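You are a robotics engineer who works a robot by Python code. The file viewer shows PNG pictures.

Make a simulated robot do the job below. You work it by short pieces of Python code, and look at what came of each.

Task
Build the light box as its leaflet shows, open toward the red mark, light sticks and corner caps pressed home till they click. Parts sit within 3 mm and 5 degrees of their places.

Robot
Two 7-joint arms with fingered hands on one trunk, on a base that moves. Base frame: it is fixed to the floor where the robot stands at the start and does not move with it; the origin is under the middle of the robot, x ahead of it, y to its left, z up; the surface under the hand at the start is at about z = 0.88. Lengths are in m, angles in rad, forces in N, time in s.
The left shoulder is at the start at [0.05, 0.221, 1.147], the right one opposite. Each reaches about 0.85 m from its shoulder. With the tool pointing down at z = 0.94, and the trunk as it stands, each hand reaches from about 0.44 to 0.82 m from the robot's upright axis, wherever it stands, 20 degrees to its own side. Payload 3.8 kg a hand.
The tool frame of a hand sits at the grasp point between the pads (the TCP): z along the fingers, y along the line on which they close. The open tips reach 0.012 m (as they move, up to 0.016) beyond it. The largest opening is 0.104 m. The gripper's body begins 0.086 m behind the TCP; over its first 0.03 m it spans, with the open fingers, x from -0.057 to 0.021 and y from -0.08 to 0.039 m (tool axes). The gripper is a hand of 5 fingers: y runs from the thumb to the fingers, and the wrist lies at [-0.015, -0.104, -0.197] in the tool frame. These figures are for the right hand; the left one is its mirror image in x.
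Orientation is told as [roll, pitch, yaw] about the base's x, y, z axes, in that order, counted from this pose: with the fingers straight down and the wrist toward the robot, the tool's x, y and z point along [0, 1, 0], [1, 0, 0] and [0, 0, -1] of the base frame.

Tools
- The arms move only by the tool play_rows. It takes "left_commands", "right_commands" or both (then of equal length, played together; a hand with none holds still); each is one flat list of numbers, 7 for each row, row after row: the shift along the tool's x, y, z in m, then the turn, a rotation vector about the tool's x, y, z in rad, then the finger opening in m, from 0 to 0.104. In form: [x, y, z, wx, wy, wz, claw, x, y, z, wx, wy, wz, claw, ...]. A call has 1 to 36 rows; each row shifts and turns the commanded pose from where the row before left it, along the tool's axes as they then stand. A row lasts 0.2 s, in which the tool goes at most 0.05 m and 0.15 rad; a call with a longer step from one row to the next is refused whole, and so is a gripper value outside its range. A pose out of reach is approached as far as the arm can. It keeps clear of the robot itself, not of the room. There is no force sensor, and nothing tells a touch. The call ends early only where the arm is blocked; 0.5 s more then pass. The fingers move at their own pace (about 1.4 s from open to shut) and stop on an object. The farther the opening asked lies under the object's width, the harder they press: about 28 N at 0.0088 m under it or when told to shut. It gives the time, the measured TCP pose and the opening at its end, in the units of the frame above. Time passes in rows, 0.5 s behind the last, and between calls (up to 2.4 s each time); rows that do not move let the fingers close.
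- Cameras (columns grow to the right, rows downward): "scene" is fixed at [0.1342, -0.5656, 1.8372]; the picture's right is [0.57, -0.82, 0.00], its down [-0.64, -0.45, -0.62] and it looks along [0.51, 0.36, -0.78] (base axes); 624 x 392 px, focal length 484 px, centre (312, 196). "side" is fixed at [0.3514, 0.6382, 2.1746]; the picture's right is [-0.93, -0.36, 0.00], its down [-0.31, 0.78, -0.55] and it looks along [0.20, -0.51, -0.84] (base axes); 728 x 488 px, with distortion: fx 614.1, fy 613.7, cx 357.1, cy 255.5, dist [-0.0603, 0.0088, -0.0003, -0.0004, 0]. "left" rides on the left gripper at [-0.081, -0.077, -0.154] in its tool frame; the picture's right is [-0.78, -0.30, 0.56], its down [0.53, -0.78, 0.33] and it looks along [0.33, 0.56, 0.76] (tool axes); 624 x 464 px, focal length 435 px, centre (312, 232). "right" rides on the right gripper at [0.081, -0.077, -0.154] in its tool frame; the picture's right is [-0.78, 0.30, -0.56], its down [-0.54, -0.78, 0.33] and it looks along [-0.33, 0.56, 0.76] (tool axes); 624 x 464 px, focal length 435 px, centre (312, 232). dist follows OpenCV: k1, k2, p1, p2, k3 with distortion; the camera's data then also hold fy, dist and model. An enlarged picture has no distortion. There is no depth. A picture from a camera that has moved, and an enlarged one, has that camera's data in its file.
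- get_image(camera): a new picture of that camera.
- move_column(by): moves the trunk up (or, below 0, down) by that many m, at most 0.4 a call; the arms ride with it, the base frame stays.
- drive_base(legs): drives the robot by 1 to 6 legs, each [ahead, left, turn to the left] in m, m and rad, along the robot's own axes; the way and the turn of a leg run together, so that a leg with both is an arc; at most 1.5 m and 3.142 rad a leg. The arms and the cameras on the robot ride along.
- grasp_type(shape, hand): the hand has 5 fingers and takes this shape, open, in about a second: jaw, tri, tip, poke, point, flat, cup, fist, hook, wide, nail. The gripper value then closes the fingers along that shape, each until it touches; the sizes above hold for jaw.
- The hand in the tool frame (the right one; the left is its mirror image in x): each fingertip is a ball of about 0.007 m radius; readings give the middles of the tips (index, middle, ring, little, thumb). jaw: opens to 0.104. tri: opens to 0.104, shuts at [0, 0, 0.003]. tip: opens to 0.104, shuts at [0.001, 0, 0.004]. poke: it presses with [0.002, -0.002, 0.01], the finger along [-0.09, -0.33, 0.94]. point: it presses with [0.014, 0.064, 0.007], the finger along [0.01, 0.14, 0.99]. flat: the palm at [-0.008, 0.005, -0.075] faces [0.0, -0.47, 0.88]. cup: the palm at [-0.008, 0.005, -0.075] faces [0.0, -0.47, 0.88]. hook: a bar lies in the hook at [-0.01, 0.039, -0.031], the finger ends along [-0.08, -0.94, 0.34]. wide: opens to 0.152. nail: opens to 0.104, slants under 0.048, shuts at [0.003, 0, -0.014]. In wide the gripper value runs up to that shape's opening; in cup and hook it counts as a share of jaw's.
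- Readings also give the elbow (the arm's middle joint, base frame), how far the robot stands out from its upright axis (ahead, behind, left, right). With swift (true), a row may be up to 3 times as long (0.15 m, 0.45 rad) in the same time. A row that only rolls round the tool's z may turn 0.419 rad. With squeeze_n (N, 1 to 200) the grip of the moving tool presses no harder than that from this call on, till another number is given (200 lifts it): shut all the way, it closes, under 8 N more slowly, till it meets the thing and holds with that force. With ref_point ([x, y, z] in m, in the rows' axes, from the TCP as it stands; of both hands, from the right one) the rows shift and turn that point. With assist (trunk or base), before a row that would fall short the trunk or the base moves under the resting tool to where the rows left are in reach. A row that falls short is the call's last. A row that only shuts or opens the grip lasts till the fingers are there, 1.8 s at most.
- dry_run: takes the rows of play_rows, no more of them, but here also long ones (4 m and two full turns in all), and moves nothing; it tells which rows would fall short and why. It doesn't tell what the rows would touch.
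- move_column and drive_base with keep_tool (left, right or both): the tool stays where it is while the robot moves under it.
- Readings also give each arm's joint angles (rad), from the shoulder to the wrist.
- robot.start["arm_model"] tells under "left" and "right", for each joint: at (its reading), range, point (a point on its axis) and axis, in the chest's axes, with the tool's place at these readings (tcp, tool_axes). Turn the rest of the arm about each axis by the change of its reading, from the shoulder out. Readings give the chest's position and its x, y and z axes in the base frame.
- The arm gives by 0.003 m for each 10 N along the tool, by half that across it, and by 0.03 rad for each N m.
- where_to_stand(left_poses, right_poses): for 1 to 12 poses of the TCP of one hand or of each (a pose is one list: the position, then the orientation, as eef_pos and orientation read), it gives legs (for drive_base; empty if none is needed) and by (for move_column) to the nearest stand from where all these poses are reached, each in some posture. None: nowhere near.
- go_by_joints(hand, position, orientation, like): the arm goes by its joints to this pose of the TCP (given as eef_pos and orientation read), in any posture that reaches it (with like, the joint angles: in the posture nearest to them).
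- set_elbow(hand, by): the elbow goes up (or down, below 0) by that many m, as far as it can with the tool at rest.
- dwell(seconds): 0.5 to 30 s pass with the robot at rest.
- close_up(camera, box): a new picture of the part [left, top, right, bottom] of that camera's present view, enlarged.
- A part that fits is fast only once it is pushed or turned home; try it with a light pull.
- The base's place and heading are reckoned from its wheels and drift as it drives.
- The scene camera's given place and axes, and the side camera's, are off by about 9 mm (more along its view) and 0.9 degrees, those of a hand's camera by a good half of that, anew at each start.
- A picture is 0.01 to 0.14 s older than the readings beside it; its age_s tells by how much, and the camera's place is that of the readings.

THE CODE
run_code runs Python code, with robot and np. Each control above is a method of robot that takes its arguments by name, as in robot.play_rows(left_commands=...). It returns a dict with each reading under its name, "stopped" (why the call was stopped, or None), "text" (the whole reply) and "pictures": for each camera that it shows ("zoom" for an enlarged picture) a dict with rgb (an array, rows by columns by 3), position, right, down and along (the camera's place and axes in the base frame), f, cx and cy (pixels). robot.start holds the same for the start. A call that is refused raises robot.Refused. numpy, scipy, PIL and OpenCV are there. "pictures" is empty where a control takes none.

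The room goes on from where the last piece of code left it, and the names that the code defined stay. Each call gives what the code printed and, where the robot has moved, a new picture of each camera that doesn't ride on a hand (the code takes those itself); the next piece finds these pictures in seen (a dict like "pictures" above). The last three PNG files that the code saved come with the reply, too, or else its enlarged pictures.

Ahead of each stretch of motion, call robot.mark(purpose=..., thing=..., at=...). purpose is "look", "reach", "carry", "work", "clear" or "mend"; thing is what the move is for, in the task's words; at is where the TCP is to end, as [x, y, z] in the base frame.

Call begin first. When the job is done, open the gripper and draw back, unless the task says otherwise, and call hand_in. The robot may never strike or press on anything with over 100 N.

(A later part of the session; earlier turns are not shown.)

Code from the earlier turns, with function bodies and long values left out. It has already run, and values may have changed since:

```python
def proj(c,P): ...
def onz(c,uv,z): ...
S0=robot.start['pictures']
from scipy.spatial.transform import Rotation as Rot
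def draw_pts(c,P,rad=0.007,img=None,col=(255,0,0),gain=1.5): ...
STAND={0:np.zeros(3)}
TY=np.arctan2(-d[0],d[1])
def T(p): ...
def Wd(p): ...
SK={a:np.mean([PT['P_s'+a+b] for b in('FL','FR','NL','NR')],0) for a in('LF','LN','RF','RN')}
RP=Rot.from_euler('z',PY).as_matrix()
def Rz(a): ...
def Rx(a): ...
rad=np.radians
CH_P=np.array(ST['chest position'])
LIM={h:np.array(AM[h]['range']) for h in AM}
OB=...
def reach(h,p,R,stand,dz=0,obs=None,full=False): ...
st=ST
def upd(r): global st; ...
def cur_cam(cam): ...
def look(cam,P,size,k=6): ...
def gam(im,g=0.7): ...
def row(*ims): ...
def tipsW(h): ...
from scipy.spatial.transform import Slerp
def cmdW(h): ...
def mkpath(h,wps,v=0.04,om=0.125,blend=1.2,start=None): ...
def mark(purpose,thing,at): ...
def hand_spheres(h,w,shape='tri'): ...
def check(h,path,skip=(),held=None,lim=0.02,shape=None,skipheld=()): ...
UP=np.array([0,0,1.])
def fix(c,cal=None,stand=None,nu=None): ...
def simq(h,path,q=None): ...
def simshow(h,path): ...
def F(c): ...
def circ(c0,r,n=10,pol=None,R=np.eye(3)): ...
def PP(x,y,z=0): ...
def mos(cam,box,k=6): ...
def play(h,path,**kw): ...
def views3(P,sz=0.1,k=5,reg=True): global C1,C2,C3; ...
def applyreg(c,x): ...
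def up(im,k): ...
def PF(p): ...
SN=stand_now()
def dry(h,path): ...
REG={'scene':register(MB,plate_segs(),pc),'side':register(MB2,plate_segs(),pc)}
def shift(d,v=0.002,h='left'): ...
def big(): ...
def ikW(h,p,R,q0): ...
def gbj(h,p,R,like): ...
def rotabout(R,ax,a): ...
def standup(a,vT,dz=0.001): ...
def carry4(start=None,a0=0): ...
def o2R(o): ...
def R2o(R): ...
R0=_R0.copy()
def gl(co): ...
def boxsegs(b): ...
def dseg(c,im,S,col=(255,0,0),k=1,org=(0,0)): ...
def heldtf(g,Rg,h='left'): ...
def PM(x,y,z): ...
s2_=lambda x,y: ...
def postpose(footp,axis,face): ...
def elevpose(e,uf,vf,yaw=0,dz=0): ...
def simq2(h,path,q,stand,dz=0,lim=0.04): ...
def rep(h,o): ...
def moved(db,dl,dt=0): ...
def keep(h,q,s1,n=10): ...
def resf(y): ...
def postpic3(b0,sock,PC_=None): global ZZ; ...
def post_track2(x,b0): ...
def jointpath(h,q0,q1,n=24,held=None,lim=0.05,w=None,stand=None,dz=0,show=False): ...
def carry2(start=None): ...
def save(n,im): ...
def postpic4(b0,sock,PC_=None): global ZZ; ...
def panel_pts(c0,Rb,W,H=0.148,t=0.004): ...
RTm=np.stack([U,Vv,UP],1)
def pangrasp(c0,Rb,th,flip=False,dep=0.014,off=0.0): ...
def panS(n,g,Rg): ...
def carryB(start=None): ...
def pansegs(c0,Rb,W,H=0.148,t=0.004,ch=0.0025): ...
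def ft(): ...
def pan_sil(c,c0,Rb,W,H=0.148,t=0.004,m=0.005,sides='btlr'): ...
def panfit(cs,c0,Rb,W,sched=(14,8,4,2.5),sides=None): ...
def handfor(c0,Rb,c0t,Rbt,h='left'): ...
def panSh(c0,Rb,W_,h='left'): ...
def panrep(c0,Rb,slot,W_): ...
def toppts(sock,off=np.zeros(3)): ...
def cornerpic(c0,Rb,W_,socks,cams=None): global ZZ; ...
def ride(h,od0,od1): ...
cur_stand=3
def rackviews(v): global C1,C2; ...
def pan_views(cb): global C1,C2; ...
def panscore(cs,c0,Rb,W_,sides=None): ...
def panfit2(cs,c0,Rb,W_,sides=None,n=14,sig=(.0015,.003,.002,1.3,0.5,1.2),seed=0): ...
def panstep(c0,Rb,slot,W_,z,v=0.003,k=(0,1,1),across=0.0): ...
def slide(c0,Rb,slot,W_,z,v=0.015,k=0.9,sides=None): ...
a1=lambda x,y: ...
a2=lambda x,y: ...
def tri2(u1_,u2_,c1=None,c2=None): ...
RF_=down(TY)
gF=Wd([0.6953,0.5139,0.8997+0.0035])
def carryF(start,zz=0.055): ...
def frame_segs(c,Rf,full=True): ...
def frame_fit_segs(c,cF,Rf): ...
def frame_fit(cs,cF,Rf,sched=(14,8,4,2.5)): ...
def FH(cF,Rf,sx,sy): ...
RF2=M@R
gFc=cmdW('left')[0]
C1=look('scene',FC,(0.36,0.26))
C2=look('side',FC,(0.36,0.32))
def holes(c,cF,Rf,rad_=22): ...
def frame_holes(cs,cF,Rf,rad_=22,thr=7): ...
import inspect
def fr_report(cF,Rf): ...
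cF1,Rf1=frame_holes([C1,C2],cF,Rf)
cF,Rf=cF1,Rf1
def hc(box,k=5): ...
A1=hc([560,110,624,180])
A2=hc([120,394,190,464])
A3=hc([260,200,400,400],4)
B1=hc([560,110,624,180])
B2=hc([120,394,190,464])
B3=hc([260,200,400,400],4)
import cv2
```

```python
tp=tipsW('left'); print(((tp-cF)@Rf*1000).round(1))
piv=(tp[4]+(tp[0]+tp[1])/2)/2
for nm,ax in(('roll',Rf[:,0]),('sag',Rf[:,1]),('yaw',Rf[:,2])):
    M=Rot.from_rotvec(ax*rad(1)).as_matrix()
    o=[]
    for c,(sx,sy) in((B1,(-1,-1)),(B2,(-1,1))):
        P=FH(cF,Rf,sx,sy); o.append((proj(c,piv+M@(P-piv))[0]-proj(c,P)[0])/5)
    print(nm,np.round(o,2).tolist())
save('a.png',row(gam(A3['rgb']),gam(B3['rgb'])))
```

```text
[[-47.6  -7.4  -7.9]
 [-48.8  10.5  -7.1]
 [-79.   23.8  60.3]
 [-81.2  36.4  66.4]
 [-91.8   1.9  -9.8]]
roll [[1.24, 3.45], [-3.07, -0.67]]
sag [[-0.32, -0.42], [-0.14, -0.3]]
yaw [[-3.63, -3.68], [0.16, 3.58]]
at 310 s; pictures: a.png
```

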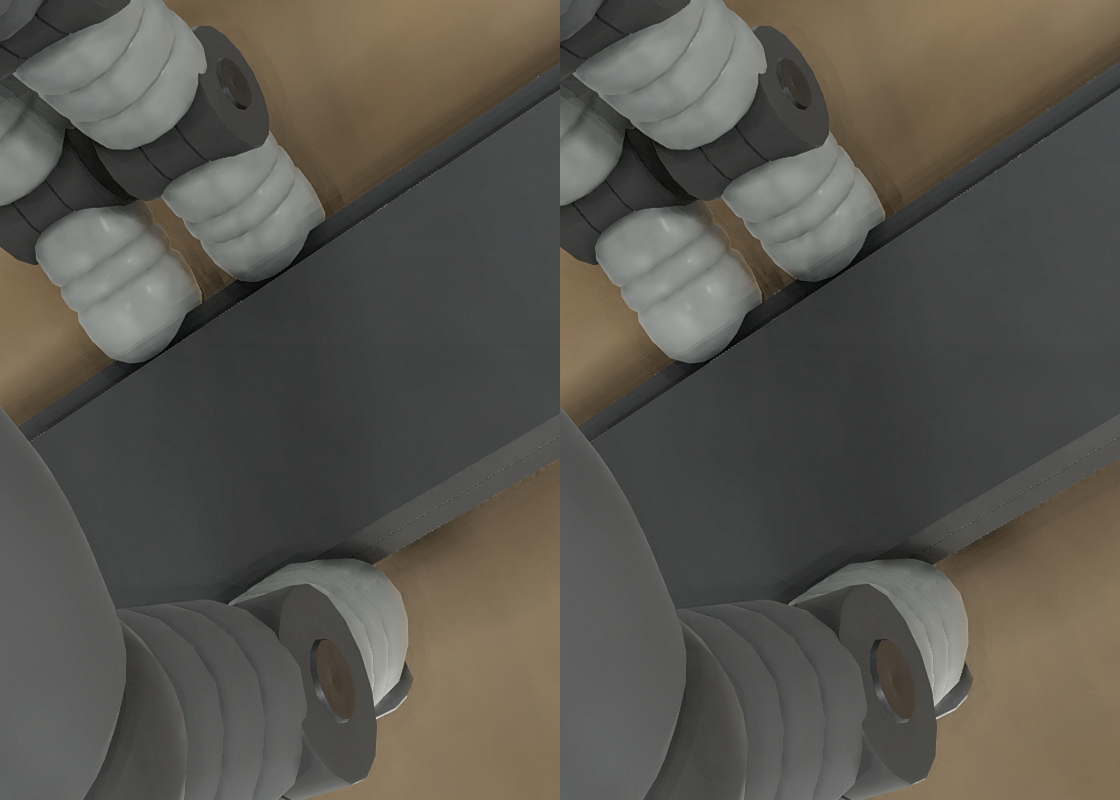

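```python
from PIL import Image
import os
old=np.array(Image.open('c.png').convert('RGB')); new=robot.get_image(camera='left')['pictures']['left']['rgb']; print(old.shape,new.shape)
def ecc(a,b,box):
    l,t,r_,bt=box
    g1=cv2.cvtColor(a,cv2.COLOR_RGB2GRAY).astype(np.float32)[t:bt,l:r_]; g2=cv2.cvtColor(b,cv2.COLOR_RGB2GRAY).astype(np.float32)[t:bt,l:r_]
    M=np.eye(2,3,dtype=np.float32); cc,M=cv2.findTransformECC(g1,g2,M,cv2.MOTION_TRANSLATION,(3,100,1e-6),None,3); return round(cc,3),M[:,2].round(2)
for bx in([378,0,420,45],[485,125,530,170],[575,125,622,170]): print(bx,ecc(old,new,bx))
f=fix(cur_cam('left'))
for nm,ax in(('roll',Rf[:,0]),('sag',Rf[:,1]),('yaw',Rf[:,2])):
    M=Rot.from_rotvec(ax*rad(1)).as_matrix(); o=[]
    for P in(cF+Rf@[.0525,-.0925,-.004],cF+Rf@[-.0525,-.0925,-.004],FH(cF,Rf,-1,-1)):
        o.append(proj(f,piv+M@(P-piv))[0]-proj(f,P)[0])
    print(nm,np.round(o,2).tolist())
views3(cF,0.34)
cF1,Rf1=frame_holes([C1,C2],cF,Rf,thr=5)
fr_report(cF1,Rf1)
```

```text
(464, 624, 3) (464, 624, 3)
[378, 0, 420, 45] (0.977, array([-0.79, -1.09], dtype=float32))
[485, 125, 530, 170] (0.974, array([-0.24, -0.11], dtype=float32))
[575, 125, 622, 170] (0.994, array([-0.07, -0.51], dtype=float32))
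roll [[1.59, 2.23], [1.46, 2.18], [1.24, 3.15]]
sag [[1.88, 2.96], [0.13, 0.29], [-0.36, -0.45]]
yaw [[-4.65, 1.63], [-3.14, -2.28], [-4.13, -4.22]]
scene [(1, 1, 16.9), (1, -1, 16.9), (-1, 1, 4.6), (-1, -1, 17.1)]
side [(1, 1, 17.7), (1, -1, 17.7), (-1, 1, 17.7), (-1, -1, 6.0)]
res [ 0.5 -0.6 -0.2  0.7 -1.5  2.2 -1.3 -0.3  1.4  0.3 -0.6  2.8 -1.1 -4.2] sd [0.23 0.17 0.37 0.17 0.17 0.08]
centre [0.7656 0.5137 0.916 ] axes in tray frame
 [[ 0.9946  0.0072  0.1037]
 [-0.0106  0.9994  0.032 ]
 [-0.1034 -0.0329  0.9941]]
sag(far down) 5.94 roll -1.89 yaw -0.61
at 310 s; pictures: 1609_zoom.png, 1610_zoom.png, 1611_zoom.png
```

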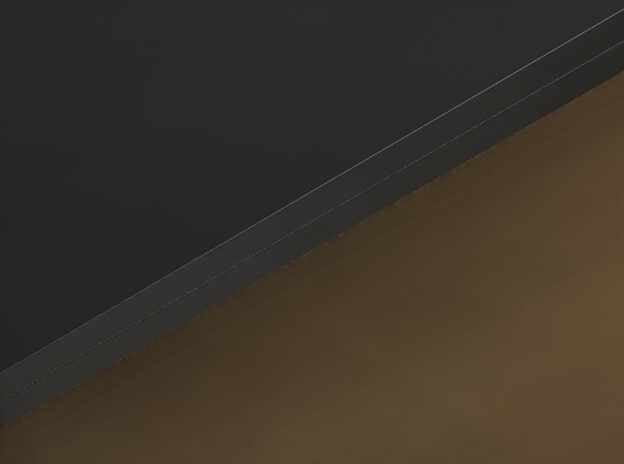

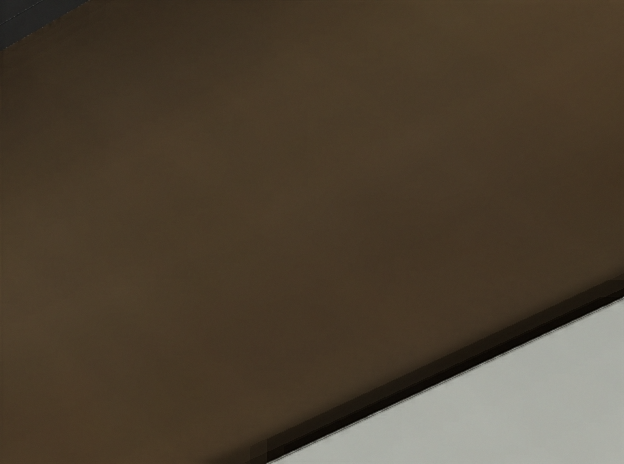

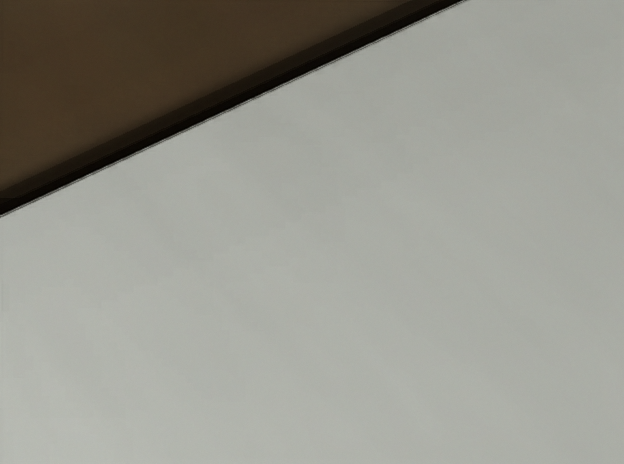

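```python
def hfeat():
    return [hc(b,5) for b in([575,125,622,170],[122,400,172,462],[378,0,420,45],[490,128,530,168])]
def hdiff(a,b):
    o=[]
    for x,y in zip(a,b):
        g1=cv2.cvtColor(x['rgb'],cv2.COLOR_RGB2GRAY).astype(np.float32); g2=cv2.cvtColor(y['rgb'],cv2.COLOR_RGB2GRAY).astype(np.float32)
        M=np.eye(2,3,dtype=np.float32); cc,M=cv2.findTransformECC(g1,g2,M,cv2.MOTION_TRANSLATION,(3,200,1e-6),None,5); o.append(M[:,2]/5)
    return np.array(o)
H0=hfeat(); tp0=np.array(st['left_fingertips'])
r=upd(robot.dwell(seconds=3.0))
H1=hfeat(); print(hdiff(H0,H1).round(2)); print(((np.array(st['left_fingertips'])-tp0)*1000).round(1), st['left_grip_width'])
save('a.png',row(*[gam(x['rgb']) for x in H1]))
```

```text
[[-1.3  -2.82]
 [ 3.29  3.45]
 [-2.59 -0.11]
 [-1.65 -1.35]]
[[ 0.8 -0.5 -0.5]
 [-0.8  0.4 -0.2]
 [ 0.   0.   0. ]
 [ 0.   0.   0. ]
 [ 0.4 -1.2 -0.9]] 0.0284
at 313 s; pictures: scene, side, a.png
```

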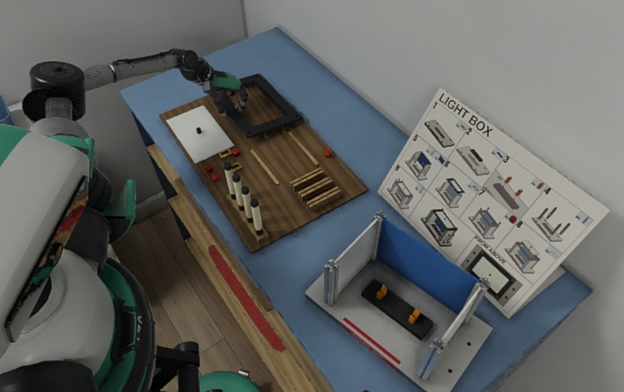

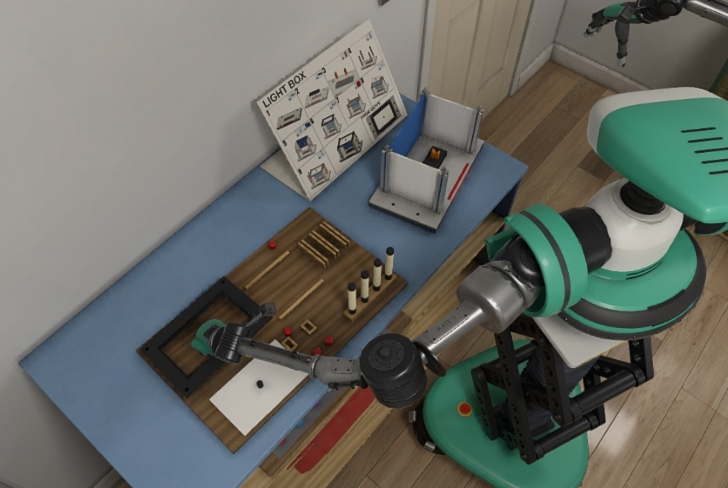

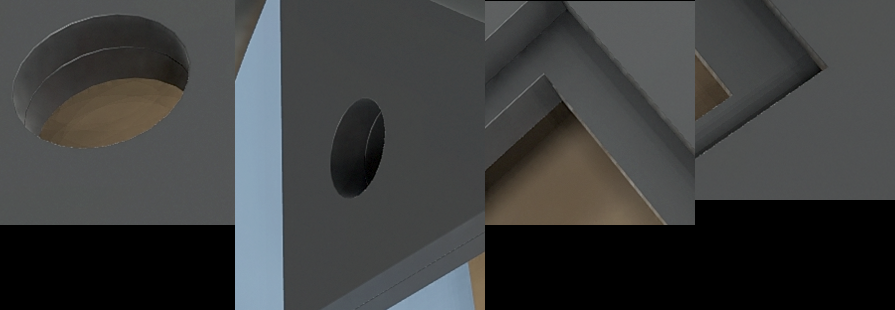

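```python
views3(cF,0.34)
cF1,Rf1=frame_holes([C1,C2],cF,Rf,thr=9)
fr_report(cF1,Rf1)
tp=tipsW('left'); print(((tp-cF1)@Rf1*1000).round(1)); print(np.round(np.array(st['left_fingertips'])*1000,1))
print('gF',T(gF),'gFc',T(gFc)); print((RTm.T@RF_).round(3)); print((RTm.T@RF2).round(3))
A=look('scene',piv,0.08); applyreg(A,REG['scene'])
im=draw_pts(A,tp[[0,1,4]],0.0062,gam(A['rgb']),(255,0,0))
B=hc([260,200,400,400],4)
save('a.png',row(gam(A['rgb']),im)); save('b.png',row(gam(B3['rgb']),gam(B['rgb'])))
```

```text
scene [(1, 1, 16.8), (1, -1, 17.2), (-1, 1, 4.7), (-1, -1, 17.3)]
side [(1, 1, 17.7), (1, -1, 17.6), (-1, 1, 17.7), (-1, -1, 3.8)]
res [-0.1 -0.2  0.4  0.1  0.3 -0.2 -0.4  0.4  0.8 -0.3 -0.1  0.3] sd [0.25 0.18 0.41 0.18 0.19 0.08]
centre [0.765  0.514  0.9168] axes in tray frame
 [[ 0.9934 -0.0064  0.1143]
 [ 0.0011  0.9989  0.0467]
 [-0.1145 -0.0462  0.9923]]
sag(far down) 6.57 roll -2.65 yaw 0.06
[[-47.5  -6.8  -6.5]
 [-47.6   9.5  -5.8]
 [-77.8  22.7  61.8]
 [-79.8  35.2  68.1]
 [-92.3   2.5  -7.8]]
[[ -8.2  21.9   3.7]
 [  8.1  21.7   3.7]
 [ 24.2  -3.8 -65.2]
 [ 37.   -5.5 -71. ]
 [  0.9 -23.    2.3]]
gF [0.6953 0.5139 0.9032] gFc [0.695  0.5139 0.9011]
[[ 0.  1.  0.]
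 [ 1.  0.  0.]
 [ 0.  0. -1.]]
[[-0.     0.999 -0.044]
 [ 1.    -0.    -0.   ]
 [-0.    -0.044 -0.999]]
at 313 s; pictures: a.png, b.png
```

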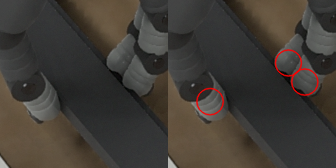

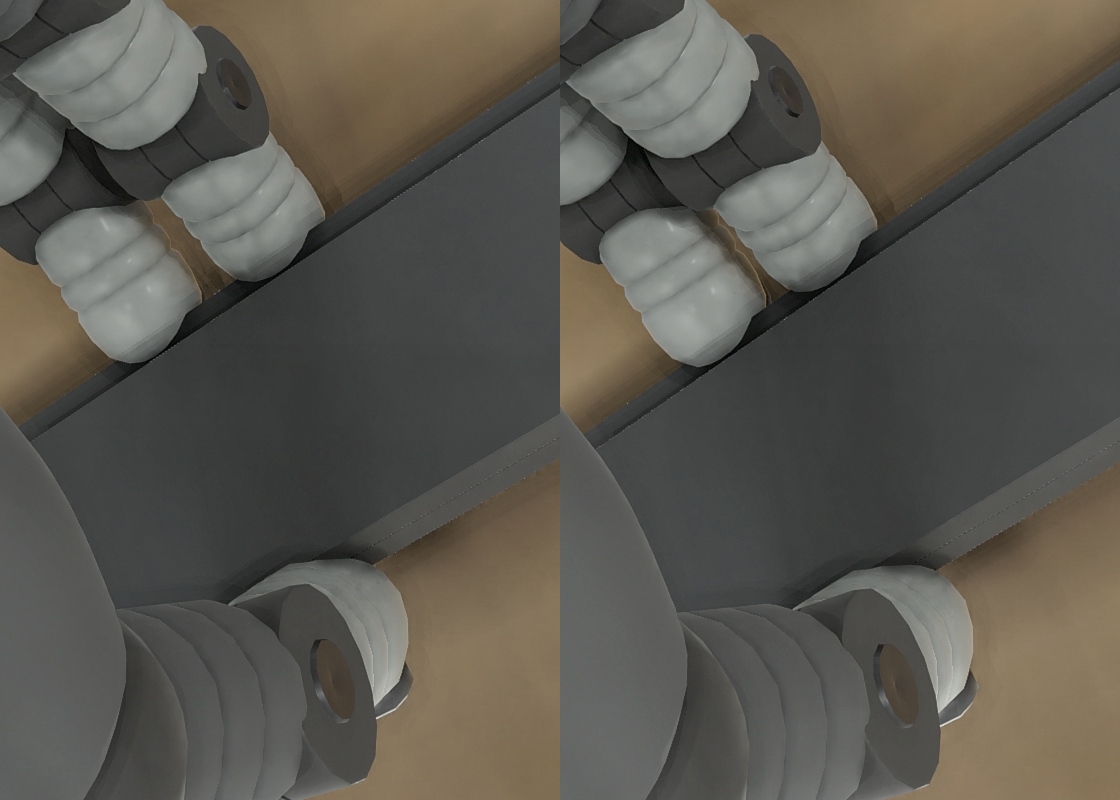

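```python
cF,Rf=cF1,Rf1
print(SK.keys()); print(REG)
ims=[];PINC={}
for cam in('scene','side'):
    rw=[]
    for nm,(sx,sy) in dict(LN=(-1,1),LF=(1,1),RF=(1,-1),RN=(-1,-1)).items():
        P=PP(sx*.075,sy*.115,0.162)
        c=look(cam,P,0.05); applyreg(c,REG[cam]); PINC[cam,nm]=c
        im=up(gam(c['rgb']),2)
        for z,rr in((0.150,0.004),(0.169,0.002)):
            Q=np.array([PP(sx*.075+rr*np.cos(t),sy*.115+rr*np.sin(t),z) for t in np.linspace(0,2*np.pi,13)])
            for u in proj(F(c),Q): cv2.circle(im,tuple(np.round(u*2+0.5).astype(int)),1,(255,0,0),-1)
        rw.append(im)
    ims.append(row(*rw))
save('a.png',ims[0]); save('b.png',ims[1])
```

```text
dict_keys(['LF', 'LN', 'RF', 'RN'])
{'scene': array([-0.0003,  0.0001,  0.0009, -0.0002, -0.0019,  0.0003]), 'side': array([ 0.0002,  0.0014,  0.0018,  0.0006, -0.0016,  0.0008])}
at 313 s; pictures: a.png, b.png
```

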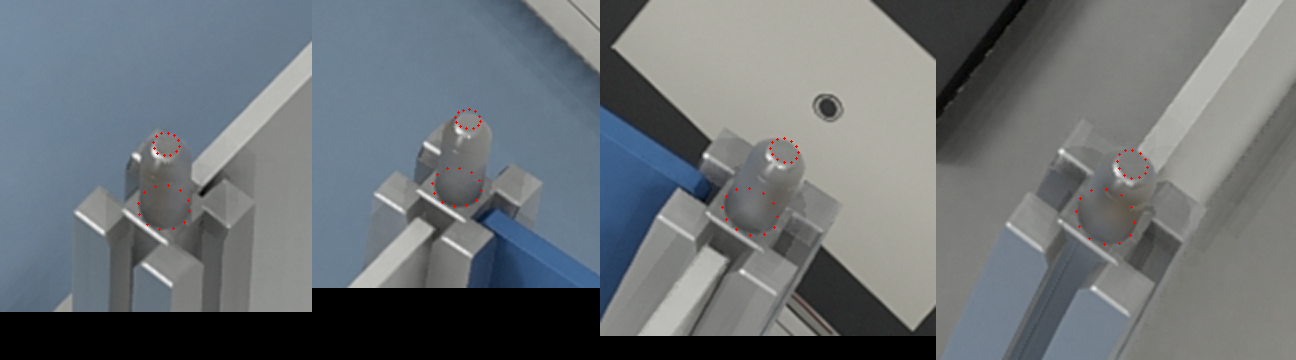

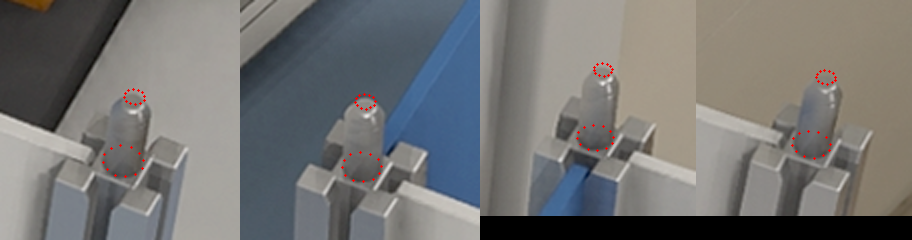

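```python
for n in('frN','frF','frL','frR'): OB.pop(n,None)
print(list(OB.keys()))
p0,Rc0=cmdW('left')
pts=np.array([cF+Rf@[x,y,-0.004] for x in np.linspace(-.083,.083,7) for y in np.linspace(-.123,.123,9) if abs(x)>.06 or abs(y)>.1])
heldF=np.c_[(pts-p0)@Rc0,np.full(len(pts),0.006)]
print(hand_spheres('left',0.03,'tri')[:2])
def Fpose(c,Rt): return handfor(cF,Rf,c,Rt)
RP_=RP@Rx(rad(0.8))
def Ryaw(t): return Slerp([0,1],Rot.from_matrix([RTm,RP_]))(t).as_matrix()
wps=[(*Fpose(cF+UP*0.02,Slerp([0,1],Rot.from_matrix([Rf,RTm]))(0.5).as_matrix()),None,0.012),
     (*Fpose(Wd([0.77,0.36,0.975]),RTm),None),(*Fpose(Wd([0.77,0.22,1.04]),Ryaw(0.2)),None),(*Fpose(Wd([0.75,0.09,1.112]),Ryaw(0.5)),None),
     (*Fpose(PP(0,0,0.205),RP_),None),(*Fpose(PP(0,0,0.188),RP_),None,0.01)]
path=mkpath('left',wps,v=0.036)
check('left',path,held=heldF,lim=0.03)
o=simq2('left',path,st['left_joints'] if 'left_joints' in st else st['left_joint_angles'],cur_stand); rep('left',o)
print(T(path[-1][0]))
```

```text
['table', 'tray', 'wall', 'holder', 'plate', 'railN', 'railF', 'h1', 'h2', 'rack', 'cabinet', 's1', 's2', 's3', 's4', 'c1', 'c2', 'c3', 'c4', 'leaflet', 'stage', 'crR', 'crL', 'PRN', 'PRF', 'PLF', 'PLN', 'pB', 'pR', 'pL', 'lid', 'knob']
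[[-0.011   0.027  -0.078   0.0105]
 [-0.0107  0.0279 -0.0732  0.0104]]
28 rows; near: {'tray': (19.0, 0), 'table': (25.5, 0), 'lid': (25.9, 0), 'held-tray': (1.9, 0), 'held-table': (8.5, 0), 'held-railF': (15.3, 0), 'held-railN': (26.1, 0), 'held-PLF': (9.7, 27), 'PLN': (25.1, 21), 'held-PLN': (9.7, 27), 'held-PRF': (6.2, 27), 'held-PRN': (6.3, 27), 'held-pR': (28.8, 27), 'held-pB': (29.2, 27)}
Traceback (most recent call last):
  File "code199", line 15, in <module>
    o=simq2('left',path,st['left_joints'] if 'left_joints' in st else st['left_joint_angles'],cur_stand); rep('left',o)
                                                                      ~~^^^^^^^^^^^^^^^^^^^^^
KeyError: 'left_joint_angles'
at 313 s; pictures: none, as the robot has not moved
```

```python
print(list(st.keys()))
qk=[k for k in st if 'joint' in k and k.startswith('left')][0]; print(qk)
o=simq2('left',path,st[qk],cur_stand); rep('left',o)
print(T(path[-1][0])); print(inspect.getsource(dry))
dry('left',path)
```

```text
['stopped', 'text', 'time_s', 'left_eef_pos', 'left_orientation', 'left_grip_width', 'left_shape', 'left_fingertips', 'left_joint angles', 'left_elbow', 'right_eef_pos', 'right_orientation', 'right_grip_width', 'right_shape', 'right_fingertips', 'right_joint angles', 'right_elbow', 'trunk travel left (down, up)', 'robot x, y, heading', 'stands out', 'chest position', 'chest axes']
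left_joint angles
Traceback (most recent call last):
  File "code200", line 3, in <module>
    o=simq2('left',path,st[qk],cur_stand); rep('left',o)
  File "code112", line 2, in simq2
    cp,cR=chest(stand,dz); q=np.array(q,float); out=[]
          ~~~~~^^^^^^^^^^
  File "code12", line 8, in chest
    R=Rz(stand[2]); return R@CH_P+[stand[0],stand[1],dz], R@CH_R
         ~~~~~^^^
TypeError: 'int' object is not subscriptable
at 313 s; pictures: none, as the robot has not moved
```

```python
simshow('left',path); dry('left',path); print(T(path[-1][0]))
Q=np.array([a[0] for a in simq('left',path)]); print(Q[::3].round(2))
P_=np.array([p for p,_,_ in path]); print((np.linalg.norm(np.diff(P_,axis=0),axis=1)*1000).round(0))
```

```text
sim: err 0.0 arm near {} end q [ 1.72  0.31 -1.66  1.72  1.04 -1.86  1.94] margins [1.09 0.53 0.39 0.17 0.95 0.13 1.06] elbow end [0.557 0.073 1.301]
28 rows: ['every row is in reach']
[ 0.6366 -0.2263  1.0924]
[[ 1.88  1.89 -2.18  1.19  1.91 -0.65 -0.49]
 [ 1.72  2.   -2.    1.5   1.64 -0.57 -0.19]
 [ 1.62  2.03 -1.9   1.87  1.15 -0.6   0.41]
 [ 1.67  1.97 -1.83  2.13  0.91 -0.87  0.79]
 [ 1.73  1.79 -1.76  2.29  0.86 -1.18  1.07]
 [ 1.8   1.49 -1.69  2.34  0.93 -1.5   1.34]
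 [ 1.79  1.09 -1.68  2.25  0.97 -1.7   1.64]
 [ 1.77  0.69 -1.65  2.04  1.03 -1.82  1.84]
 [ 1.74  0.33 -1.64  1.74  1.06 -1.88  1.92]
 [ 1.72  0.31 -1.66  1.72  1.04 -1.86  1.94]]
[ 8. 17. 34. 34. 36. 34. 36. 34. 36. 34. 36. 34. 34. 36. 34. 35. 34. 36. 34. 36. 34. 36. 34. 29.  9.  7.  1.]
at 313 s; pictures: scene, side
```

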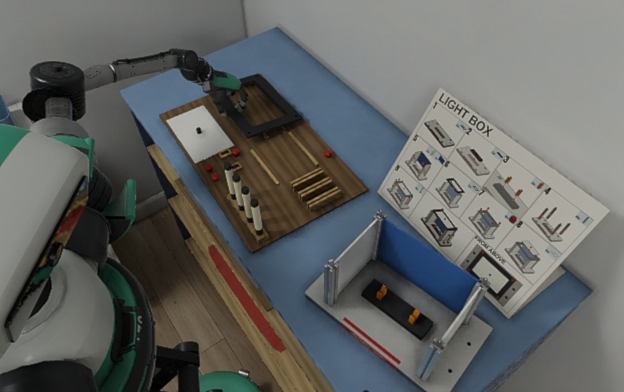

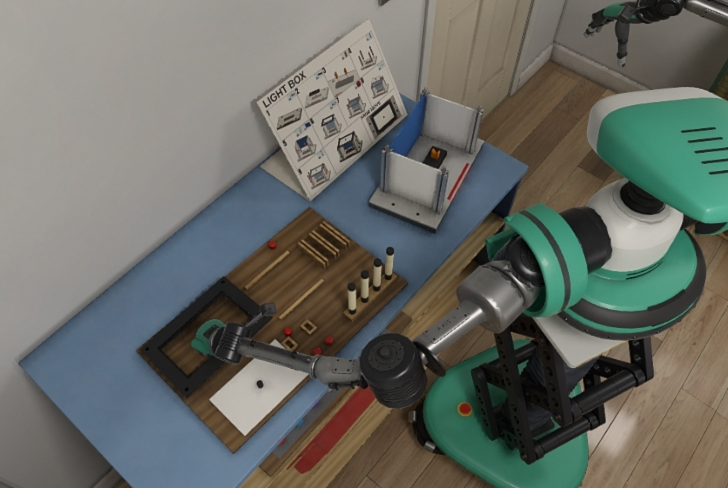

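```python
mark('carry','top frame',path[-1][0])
tf_p,tf_R=cmdW('left'); cFh=tf_R.T@(cF-tf_p); RFh=tf_R.T@Rf
play('left',path)
def frame_pred():
    p,R=cmdW('left'); return p+R@cFh,R@RFh
def fr_plate(cF,Rf):
    rv=np.degrees(Rot.from_matrix(RP.T@Rf).as_rotvec())
    print('centre',PF(cF).round(1),'rot xyz deg',rv.round(2))
    for nm,(sx,sy) in dict(LN=(-1,1),LF=(1,1),RF=(1,-1),RN=(-1,-1)).items():
        print('  ',nm,(PF(FH(cF,Rf,sx,sy)-Rf[:,2]*0.008)-[sx*75,sy*115,169]).round(1))
cF,Rf=frame_pred()
views3(cF,0.34)
save('a.png',C1['rgb']); save('b.png',C2['rgb']); save('c.png',robot.get_image(camera='left')['pictures']['left']['rgb'])
cF1,Rf1=frame_holes([C1,C2],cF,Rf,rad_=30,thr=9)
fr_plate(cF1,Rf1)
```

```text
t 319.8 cmdT [ 0.6366 -0.2263  1.0924] meas-cmd [-0.5 -0.7  1.7] [-0.07 -0.01 -0.06] w 0.0231 q [ 1.83  0.3  -1.76  1.72  1.14 -1.78  1.98] elbowT [0.55 0.08 1.33]
scene [(1, 1, 0.1), (1, -1, 4.8), (-1, 1, 5.2), (-1, -1, 1.9)]
side [(1, 1, 3.5), (1, -1, 0.9), (-1, 1, 3.2), (-1, -1, 4.4)]
Traceback (most recent call last):
  File "code203", line 14, in <module>
    cF1,Rf1=frame_holes([C1,C2],cF,Rf,rad_=30,thr=9)
            ~~~~~~~~~~~^^^^^^^^^^^^^^^^^^^^^^^^^^^^^
  File "code189", line 20, in frame_holes
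    x=fitpts(obs,cF); return cF+x[:3],Rot.from_rotvec(x[3:]).as_matrix()@Rf
  File "code32", line 13, in fitpts
    so=least_squares(lambda x:np.r_[np.concatenate([proj(F(c),xf(x,c0)(p))[0]-u for c,p,u in obs]),x/sig],np.zeros(6),x_scale=sig); x=so.x
  File "code32", line 13, in <lambda>
    so=least_squares(lambda x:np.r_[np.concatenate([proj(F(c),xf(x,c0)(p))[0]-u for c,p,u in obs]),x/sig],np.zeros(6),x_scale=sig); x=so.x
                                    ~~~~~~~~~~~~~~^^^^^^^^^^^^^^^^^^^^^^^^^^^^^^^^^^^^^^^^^^^^^^^^
ValueError: need at least one array to concatenate
at 320 s; pictures: scene, side, a.png, b.png, c.png
```

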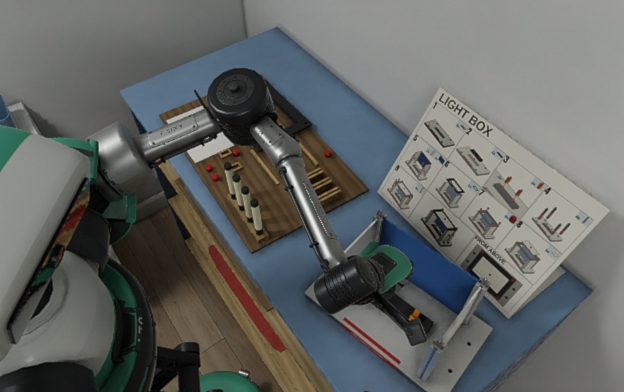

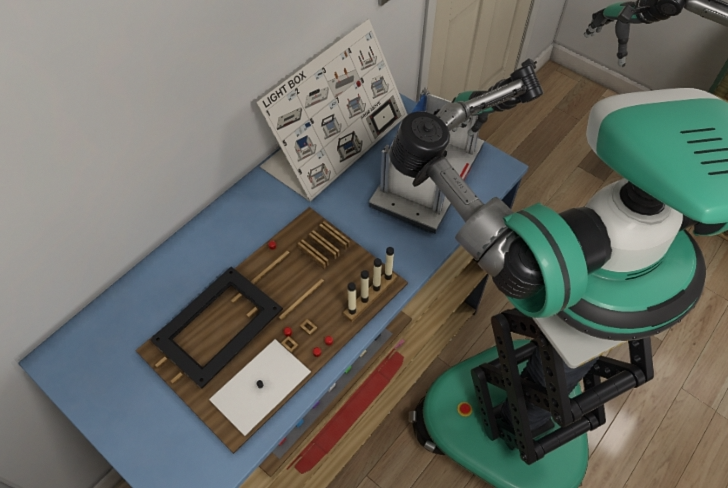

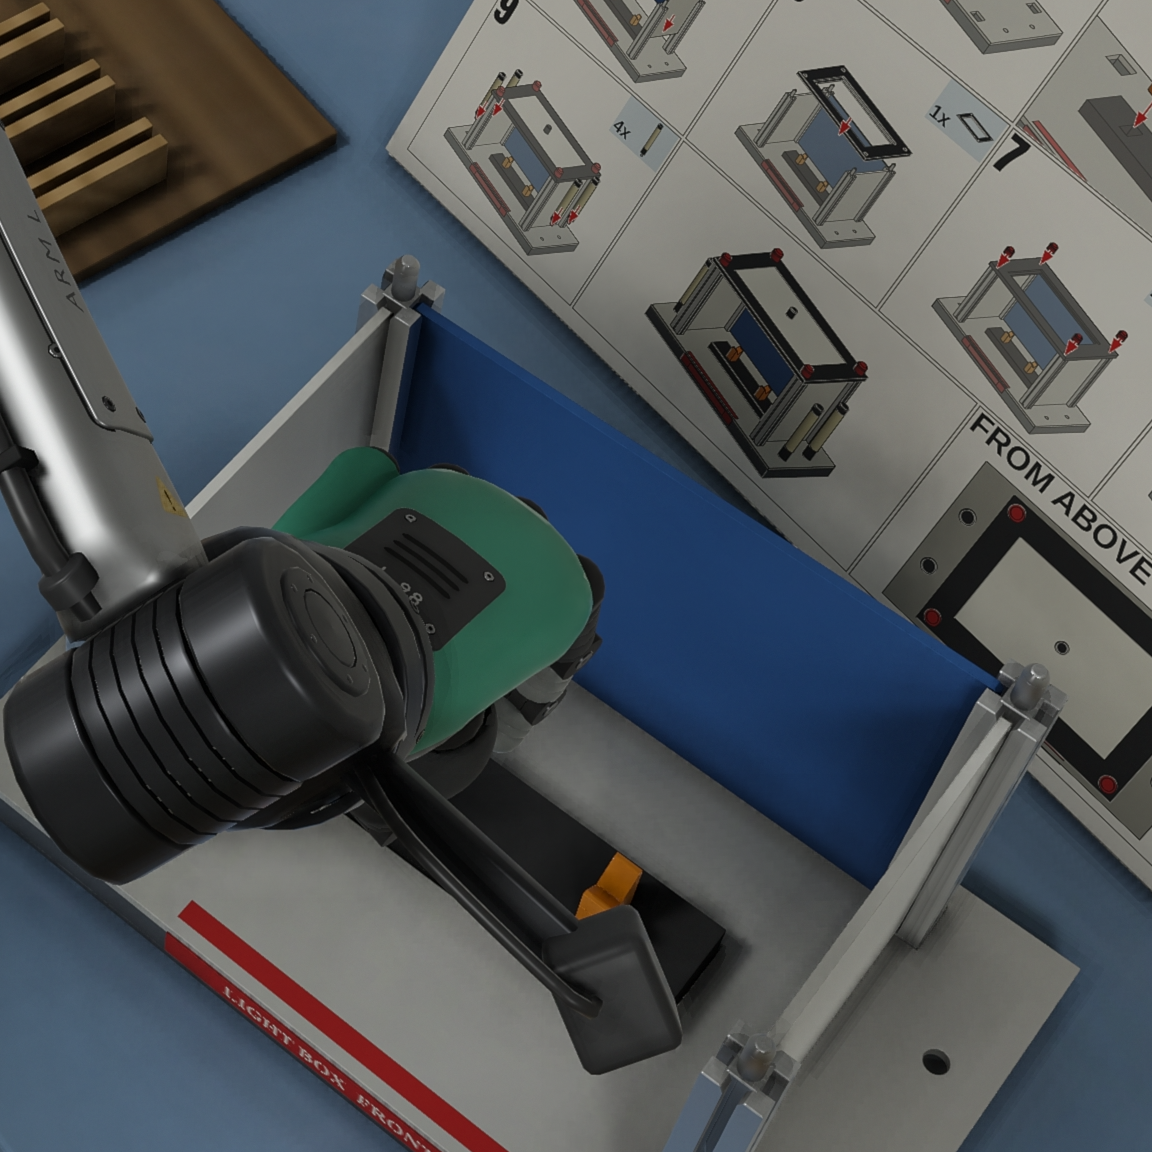

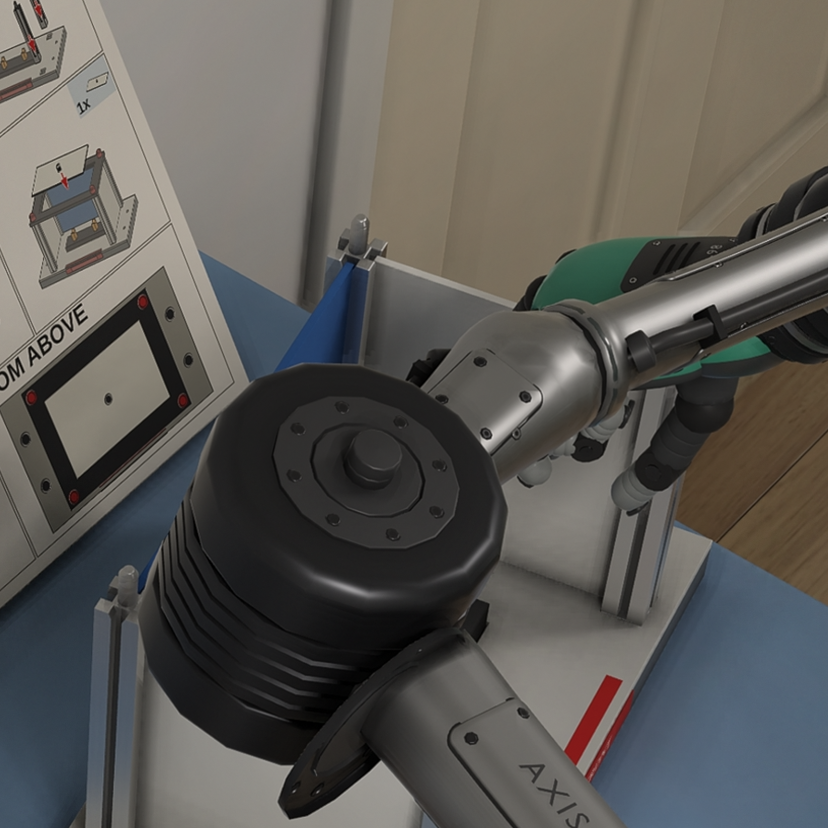

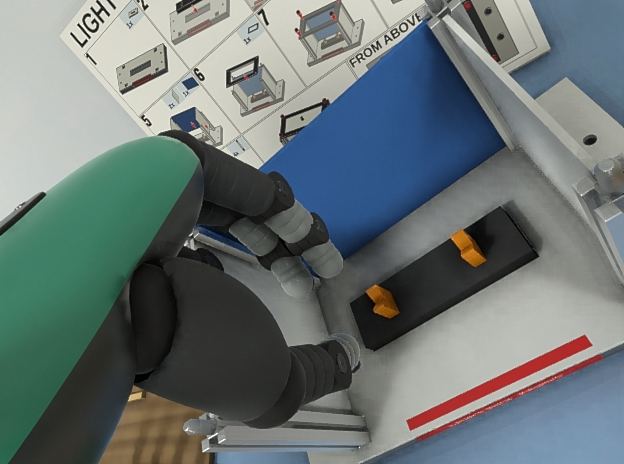

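```python
print(STAND,cur_stand); print(st['stands out'],st['robot x, y, heading'],st['chest position'],st['chest axes'],st['trunk travel left (down, up)'])
print(st['right_eef_pos'],st['right_orientation'],st['right_joint angles'])
print(LIM)
A=look('side',Wd([0.72,0.45,0.9]),0.46,4); applyreg(A,REG['side']); save('a.png',A['rgb'])
```

```text
{0: array([0., 0., 0.]), 1: array([ 0.0059,  0.0029, -0.0262]), 2: array([ 0.0059,  0.0029, -0.0262]), 3: array([ 0.0059,  0.0029, -0.0262])} 3
[0.534, 0.376, 0.361, 0.557] [0.127, -0.1386, -0.718] [0.1128, -0.1245, 1.2722] [[0.7514, -0.6589, -0.0363], [0.6593, 0.7519, 0.0001], [0.0272, -0.024, 0.9993]] [-0.342, 0.114]
[0.2597, -0.6603, 1.2498] [0.001, 0.004, -0.72] [-0.014, 2.03, 0.393, 2.025, 1.754, -1.112, 0.653]
{'left': array([[-1.1519,  2.9671],
       [-0.4014,  2.5656],
       [-2.5656,  2.5656],
       [ 0.0349,  2.5133],
       [-2.8623,  2.8623],
       [-2.0071,  2.0071],
       [-3.002 ,  3.002 ]]), 'right': array([[-1.1519,  2.9671],
       [-0.4014,  2.5656],
       [-2.5656,  2.5656],
       [ 0.0349,  2.5133],
       [-2.8623,  2.8623],
       [-2.0071,  2.0071],
       [-3.002 ,  3.002 ]])}
at 320 s; pictures: a.png
```

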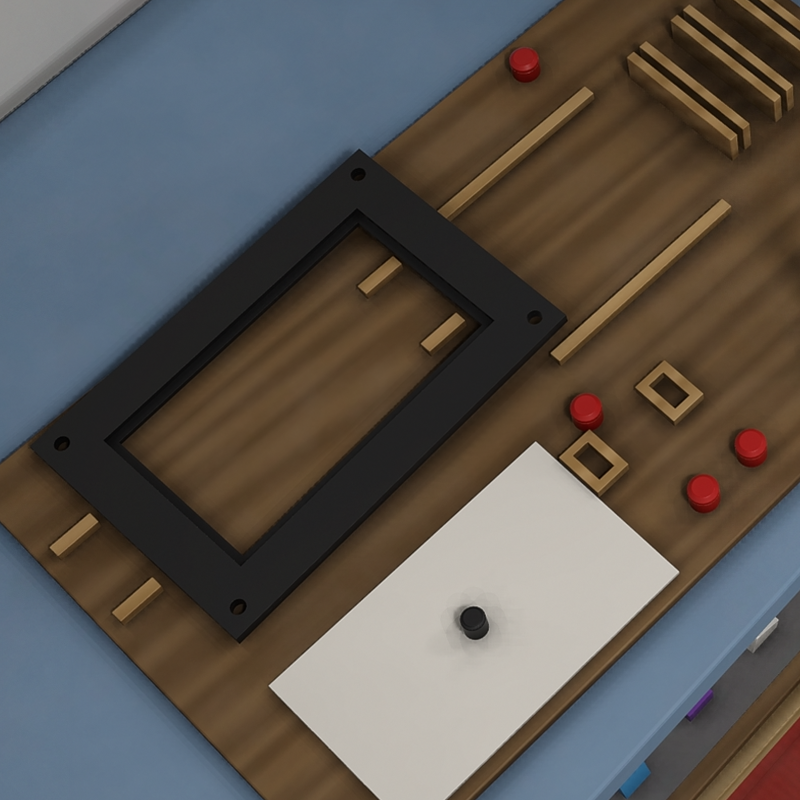

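```python
g=[onz(F(A),np.array(u,float),0.903) for u in((62,443),(358,174),(534,317),(238,606))]
print([T(p).round(4) for p in g])
cF=np.mean(g,0); ex=(g[0]+g[1]-g[2]-g[3]); ex/=np.linalg.norm(ex); Rf=np.c_[ex,np.cross(UP,ex),UP]
C1=look('scene',cF,0.34); C2=look('side',cF,0.34); applyreg(C1,REG['scene']); applyreg(C2,REG['side'])
cF1,Rf1=frame_holes([C1,C2],cF,Rf,rad_=20,thr=10)
fr_report(cF1,Rf1)
im1=dseg(C1,gam(C1['rgb']),frame_segs(cF1,Rf1,True)); im2=dseg(C2,gam(C2['rgb']),frame_segs(cF1,Rf1,True))
save('a.png',im1); save('b.png',im2)
for u in((52,543),(92,515),(115,612),(155,580),(360,286),(424,344),(553,354),(726,203),(588,90)): print(u,T(onz(F(A),np.array(u,float),0.898)).round(4))
print(OB['railN'][0],T(OB['railN'][0]),OB['railN'][2],T(OB['railF'][0]),OB['railF'][2]); print(T(OB['cabinet'][0]),OB['cabinet'])
```

```text
[array([0.8403, 0.5966, 0.903 ]), array([0.8528, 0.3661, 0.903 ]), array([0.703 , 0.3609, 0.903 ]), array([0.6913, 0.5912, 0.903 ])]
scene [(1, 1, 4.1), (1, -1, 17.3), (-1, 1, 1.8), (-1, -1, 2.6)]
side [(1, 1, 17.8), (1, -1, 17.6), (-1, 1, 17.7), (-1, -1, 17.5)]
res [ 0.2  0.2 -0.7  0.3  0.3 -0.2 -0.1  0.2  0.4 -0.3] sd [0.36 0.27 0.75 0.29 0.31 0.13]
centre [0.7718 0.4792 0.9031] axes in tray frame
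 [[ 0.9993 -0.0368  0.0021]
 [ 0.0367  0.9989  0.0294]
 [-0.0032 -0.0293  0.9996]]
sag(far down) 0.18 roll -1.68 yaw 2.1
(52, 543) [0.7982 0.637  0.898 ]
(92, 515) [0.7953 0.6117 0.898 ]
(115, 612) [0.7403 0.6383 0.898 ]
(155, 580) [0.7389 0.612  0.898 ]
(360, 286) [0.796  0.4148 0.898 ]
(424, 344) [0.7394 0.4149 0.898 ]
(553, 354) [0.6795 0.3686 0.898 ]
(726, 203) [0.6771 0.2282 0.898 ]
(588, 90) [0.7973 0.228  0.898 ]
[0.7417 0.0333 0.8924] [0.6775 0.3036 0.8924] [0.004  0.0754 0.0066] [0.7965 0.3034 0.8925] [0.004  0.0754 0.0066]
[-0.1915  0.7492  0.4417] (array([0.0973, 0.7671, 0.4417]), array([[ 1.    , -0.0001, -0.    ],
       [ 0.0001,  1.    ,  0.0006],
       [ 0.    , -0.0006,  1.    ]]), array([0.3227, 0.2521, 0.4538]))
at 320 s; pictures: a.png, b.png
```

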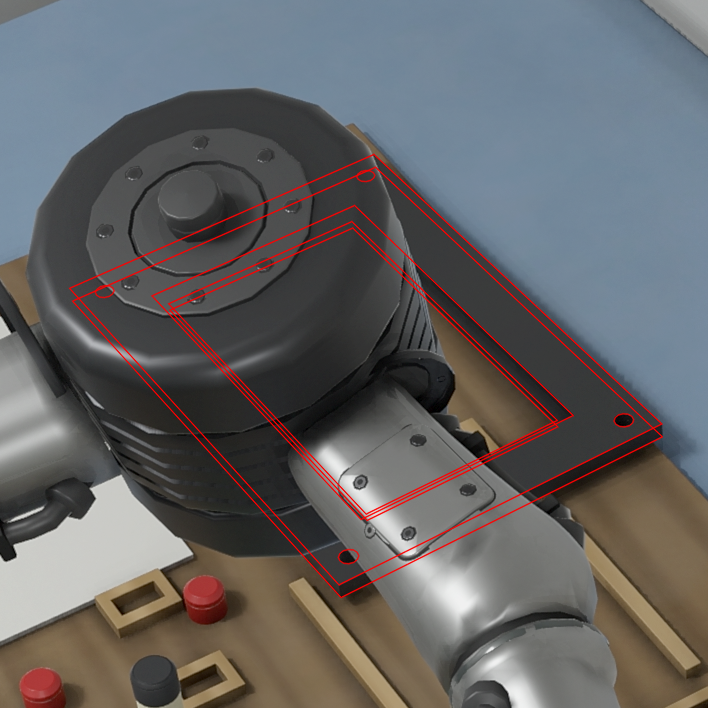

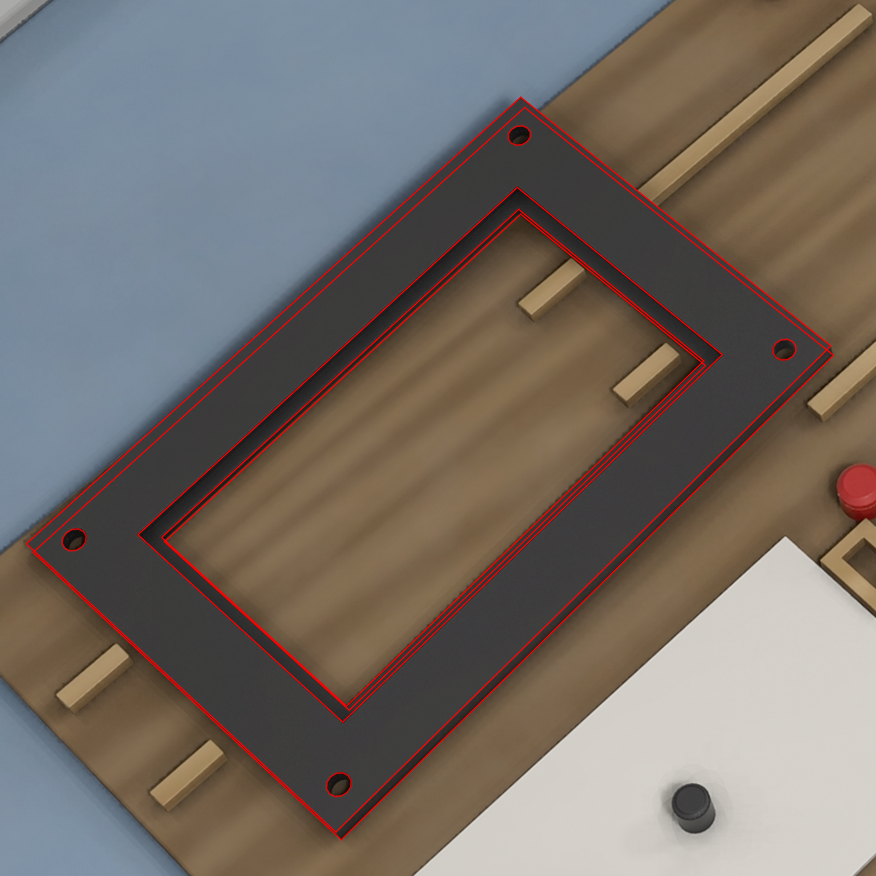

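```python
cF,Rf=cF1,Rf1
print(robot.start['stands out'],robot.start['chest position'],robot.start['chest axes'])
print(SN,CH_P)
def standT(u,v,hd): return np.r_[Wd([u,v,0])[:2],TY+rad(hd)]
print(T(np.r_[SN[:2],0]),np.degrees(SN[2]-TY))
def grips(kind,c,R):
    Rb=R@R0
    if kind=='a': return (c+R@[0,.11,-.003],R@Rz(rad(-90))@R0),(c+R@[0,-.11,-.003],R@Rz(rad(90))@R0)
    if kind=='c': return (c+R@[-.07,.07,-.003],R@R0),(c+R@[.07,-.07,-.003],R@R0)
    if kind=='d': return (c+R@[.07,.07,-.003],R@R0),(c+R@[-.07,-.07,-.003],R@R0)
ob_=big()
def sc2(kind,c,R,stand,dz):
    L,Rr=grips(kind,c,R); return min(reach('left',*L,stand,dz,ob_)[0],reach('right',*Rr,stand,dz,ob_)[0])
import time; t0=time.time()
for kind in 'acd':
    print(kind,'frame')
    for v in(0.1,0.2,0.3,0.4):
        print(' v',v,[round(float(sc2(kind,cF,Rf,standT(0.175,v,hd),-0.05)),2) for hd in(0,10,20,30,40,50)])
    print(kind,'box')
    for v in(-0.3,-0.2,-0.1,0.0,0.1,0.2):
        print(' v',v,[round(float(sc2(kind,PP(0,0,0.17),RP,standT(0.175,v,hd),0.0)),2) for hd in(-40,-30,-20,-10,0,10,20)])
print(time.time()-t0)
```

```text
[0.617, 0.316, 0.385, 0.57] [0.0111, 0.0006, 1.1519] [[0.99, 0.0, -0.1411], [0.0, 1.0, 0.0001], [0.1411, -0.0001, 0.99]]
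[ 0.1292 -0.139  -0.7442] [-0.0231  0.0004  1.2712]
[ 0.1713 -0.0818  0.    ] -21.071316864263316
a frame
 v 0.1 [-1.0, -1.0, -1.0, -1.0, -1.0, -1.0]
 v 0.2 [-1.0, -1.0, -1.0, -1.0, -1.0, -1.0]
 v 0.3 [-1.0, -1.0, -1.0, -1.0, -1.0, -1.0]
 v 0.4 [0.27, -1.0, -1.0, -1.0, -1.0, -1.0]
a box
 v -0.3 [-1.0, -1.0, -1.0, -1.0, 0.63, 0.76, 0.79]
 v -0.2 [-1.0, -1.0, -1.0, -1.0, 0.62, 0.69, 0.67]
 v -0.1 [-1.0, -1.0, -1.0, -1.0, 0.51, 0.56, 0.45]
 v 0.0 [-1.0, -1.0, -1.0, -1.0, 0.32, 0.43, 0.15]
 v 0.1 [-1.0, -1.0, -1.0, -1.0, -1.0, 0.06, -1.0]
 v 0.2 [-1.0, -1.0, -1.0, -1.0, -1.0, -1.0, -1.0]
c frame
 v 0.1 [-1.0, -1.0, -1.0, -1.0, -1.0, -1.0]
 v 0.2 [-1.0, -1.0, -1.0, 0.63, 0.47, -1.0]
 v 0.3 [-1.0, 0.33, 0.71, 0.69, 0.42, 0.11]
 v 0.4 [0.39, 0.73, 0.75, 0.51, 0.27, 0.01]
c box
 v -0.3 [-1.0, -1.0, -0.06, 0.17, 0.31, 0.46, 0.6]
 v -0.2 [-1.0, -1.0, 0.19, 0.33, 0.47, 0.61, 0.55]
 v -0.1 [-1.0, 0.15, 0.44, 0.53, 0.55, 0.42, 0.24]
 v 0.0 [-1.0, -1.0, 0.51, 0.44, 0.28, 0.08, -0.11]
 v 0.1 [-1.0, -1.0, 0.32, 0.1, -0.14, -0.4, -1.0]
 v 0.2 [-1.0, -1.0, -1.0, -1.0, -1.0, -1.0, -1.0]
d frame
 v 0.1 [-1.0, -1.0, -1.0, -1.0, -1.0, -1.0]
 v 0.2 [0.05, 0.32, -1.0, -1.0, -1.0, -1.0]
 v 0.3 [0.45, 0.64, -1.0, -1.0, -1.0, -1.0]
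 v 0.4 [0.67, 0.55, -1.0, -1.0, -1.0, -1.0]
d box
 v -0.3 [0.11, 0.31, 0.5, 0.66, 0.62, 0.47, 0.32]
 v -0.2 [0.3, 0.44, 0.6, 0.63, 0.48, 0.32, 0.18]
 v -0.1 [0.46, 0.48, 0.56, 0.6, 0.44, 0.29, 0.07]
 v 0.0 [0.46, 0.52, 0.57, 0.51, 0.24, -0.08, -1.0]
 v 0.1 [0.5, 0.56, 0.39, 0.03, -1.0, -1.0, -1.0]
 v 0.2 [-1.0, -1.0, -1.0, -1.0, -1.0, -1.0, -1.0]
1.3103985786437988
at 320 s; pictures: none, as the robot has not moved
```

```python
A=mos('side',[330,230,728,488],3); applyreg(A,REG['side'])
B=mos('scene',[0,100,340,392],3); applyreg(B,REG['scene'])
ia,ib=gam(A['rgb']),gam(B['rgb'])
c0=np.r_[SN[:2],0]
for c,im in((A,ia),(B,ib)):
    for z,col in((0.0,(255,0,0)),(0.2,(255,255,0))):
        dseg(c,im,circ(c0+[0,0,z],0.33,36),col)
        dseg(c,im,[(c0+[0,0,z],c0+[0,0,z]+Rz(SN[2])@[0.4,0,0])],col)
    dseg(c,im,[(Wd([0.51,-0.5,0]),Wd([0.51,0.8,0]))],(0,255,255))
save('a.png',ia); save('b.png',ib)
save('c.png',row(S0['scene']['rgb'],S0['side']['rgb']))
```

```text
at 320 s; pictures: a.png, b.png, c.png
```

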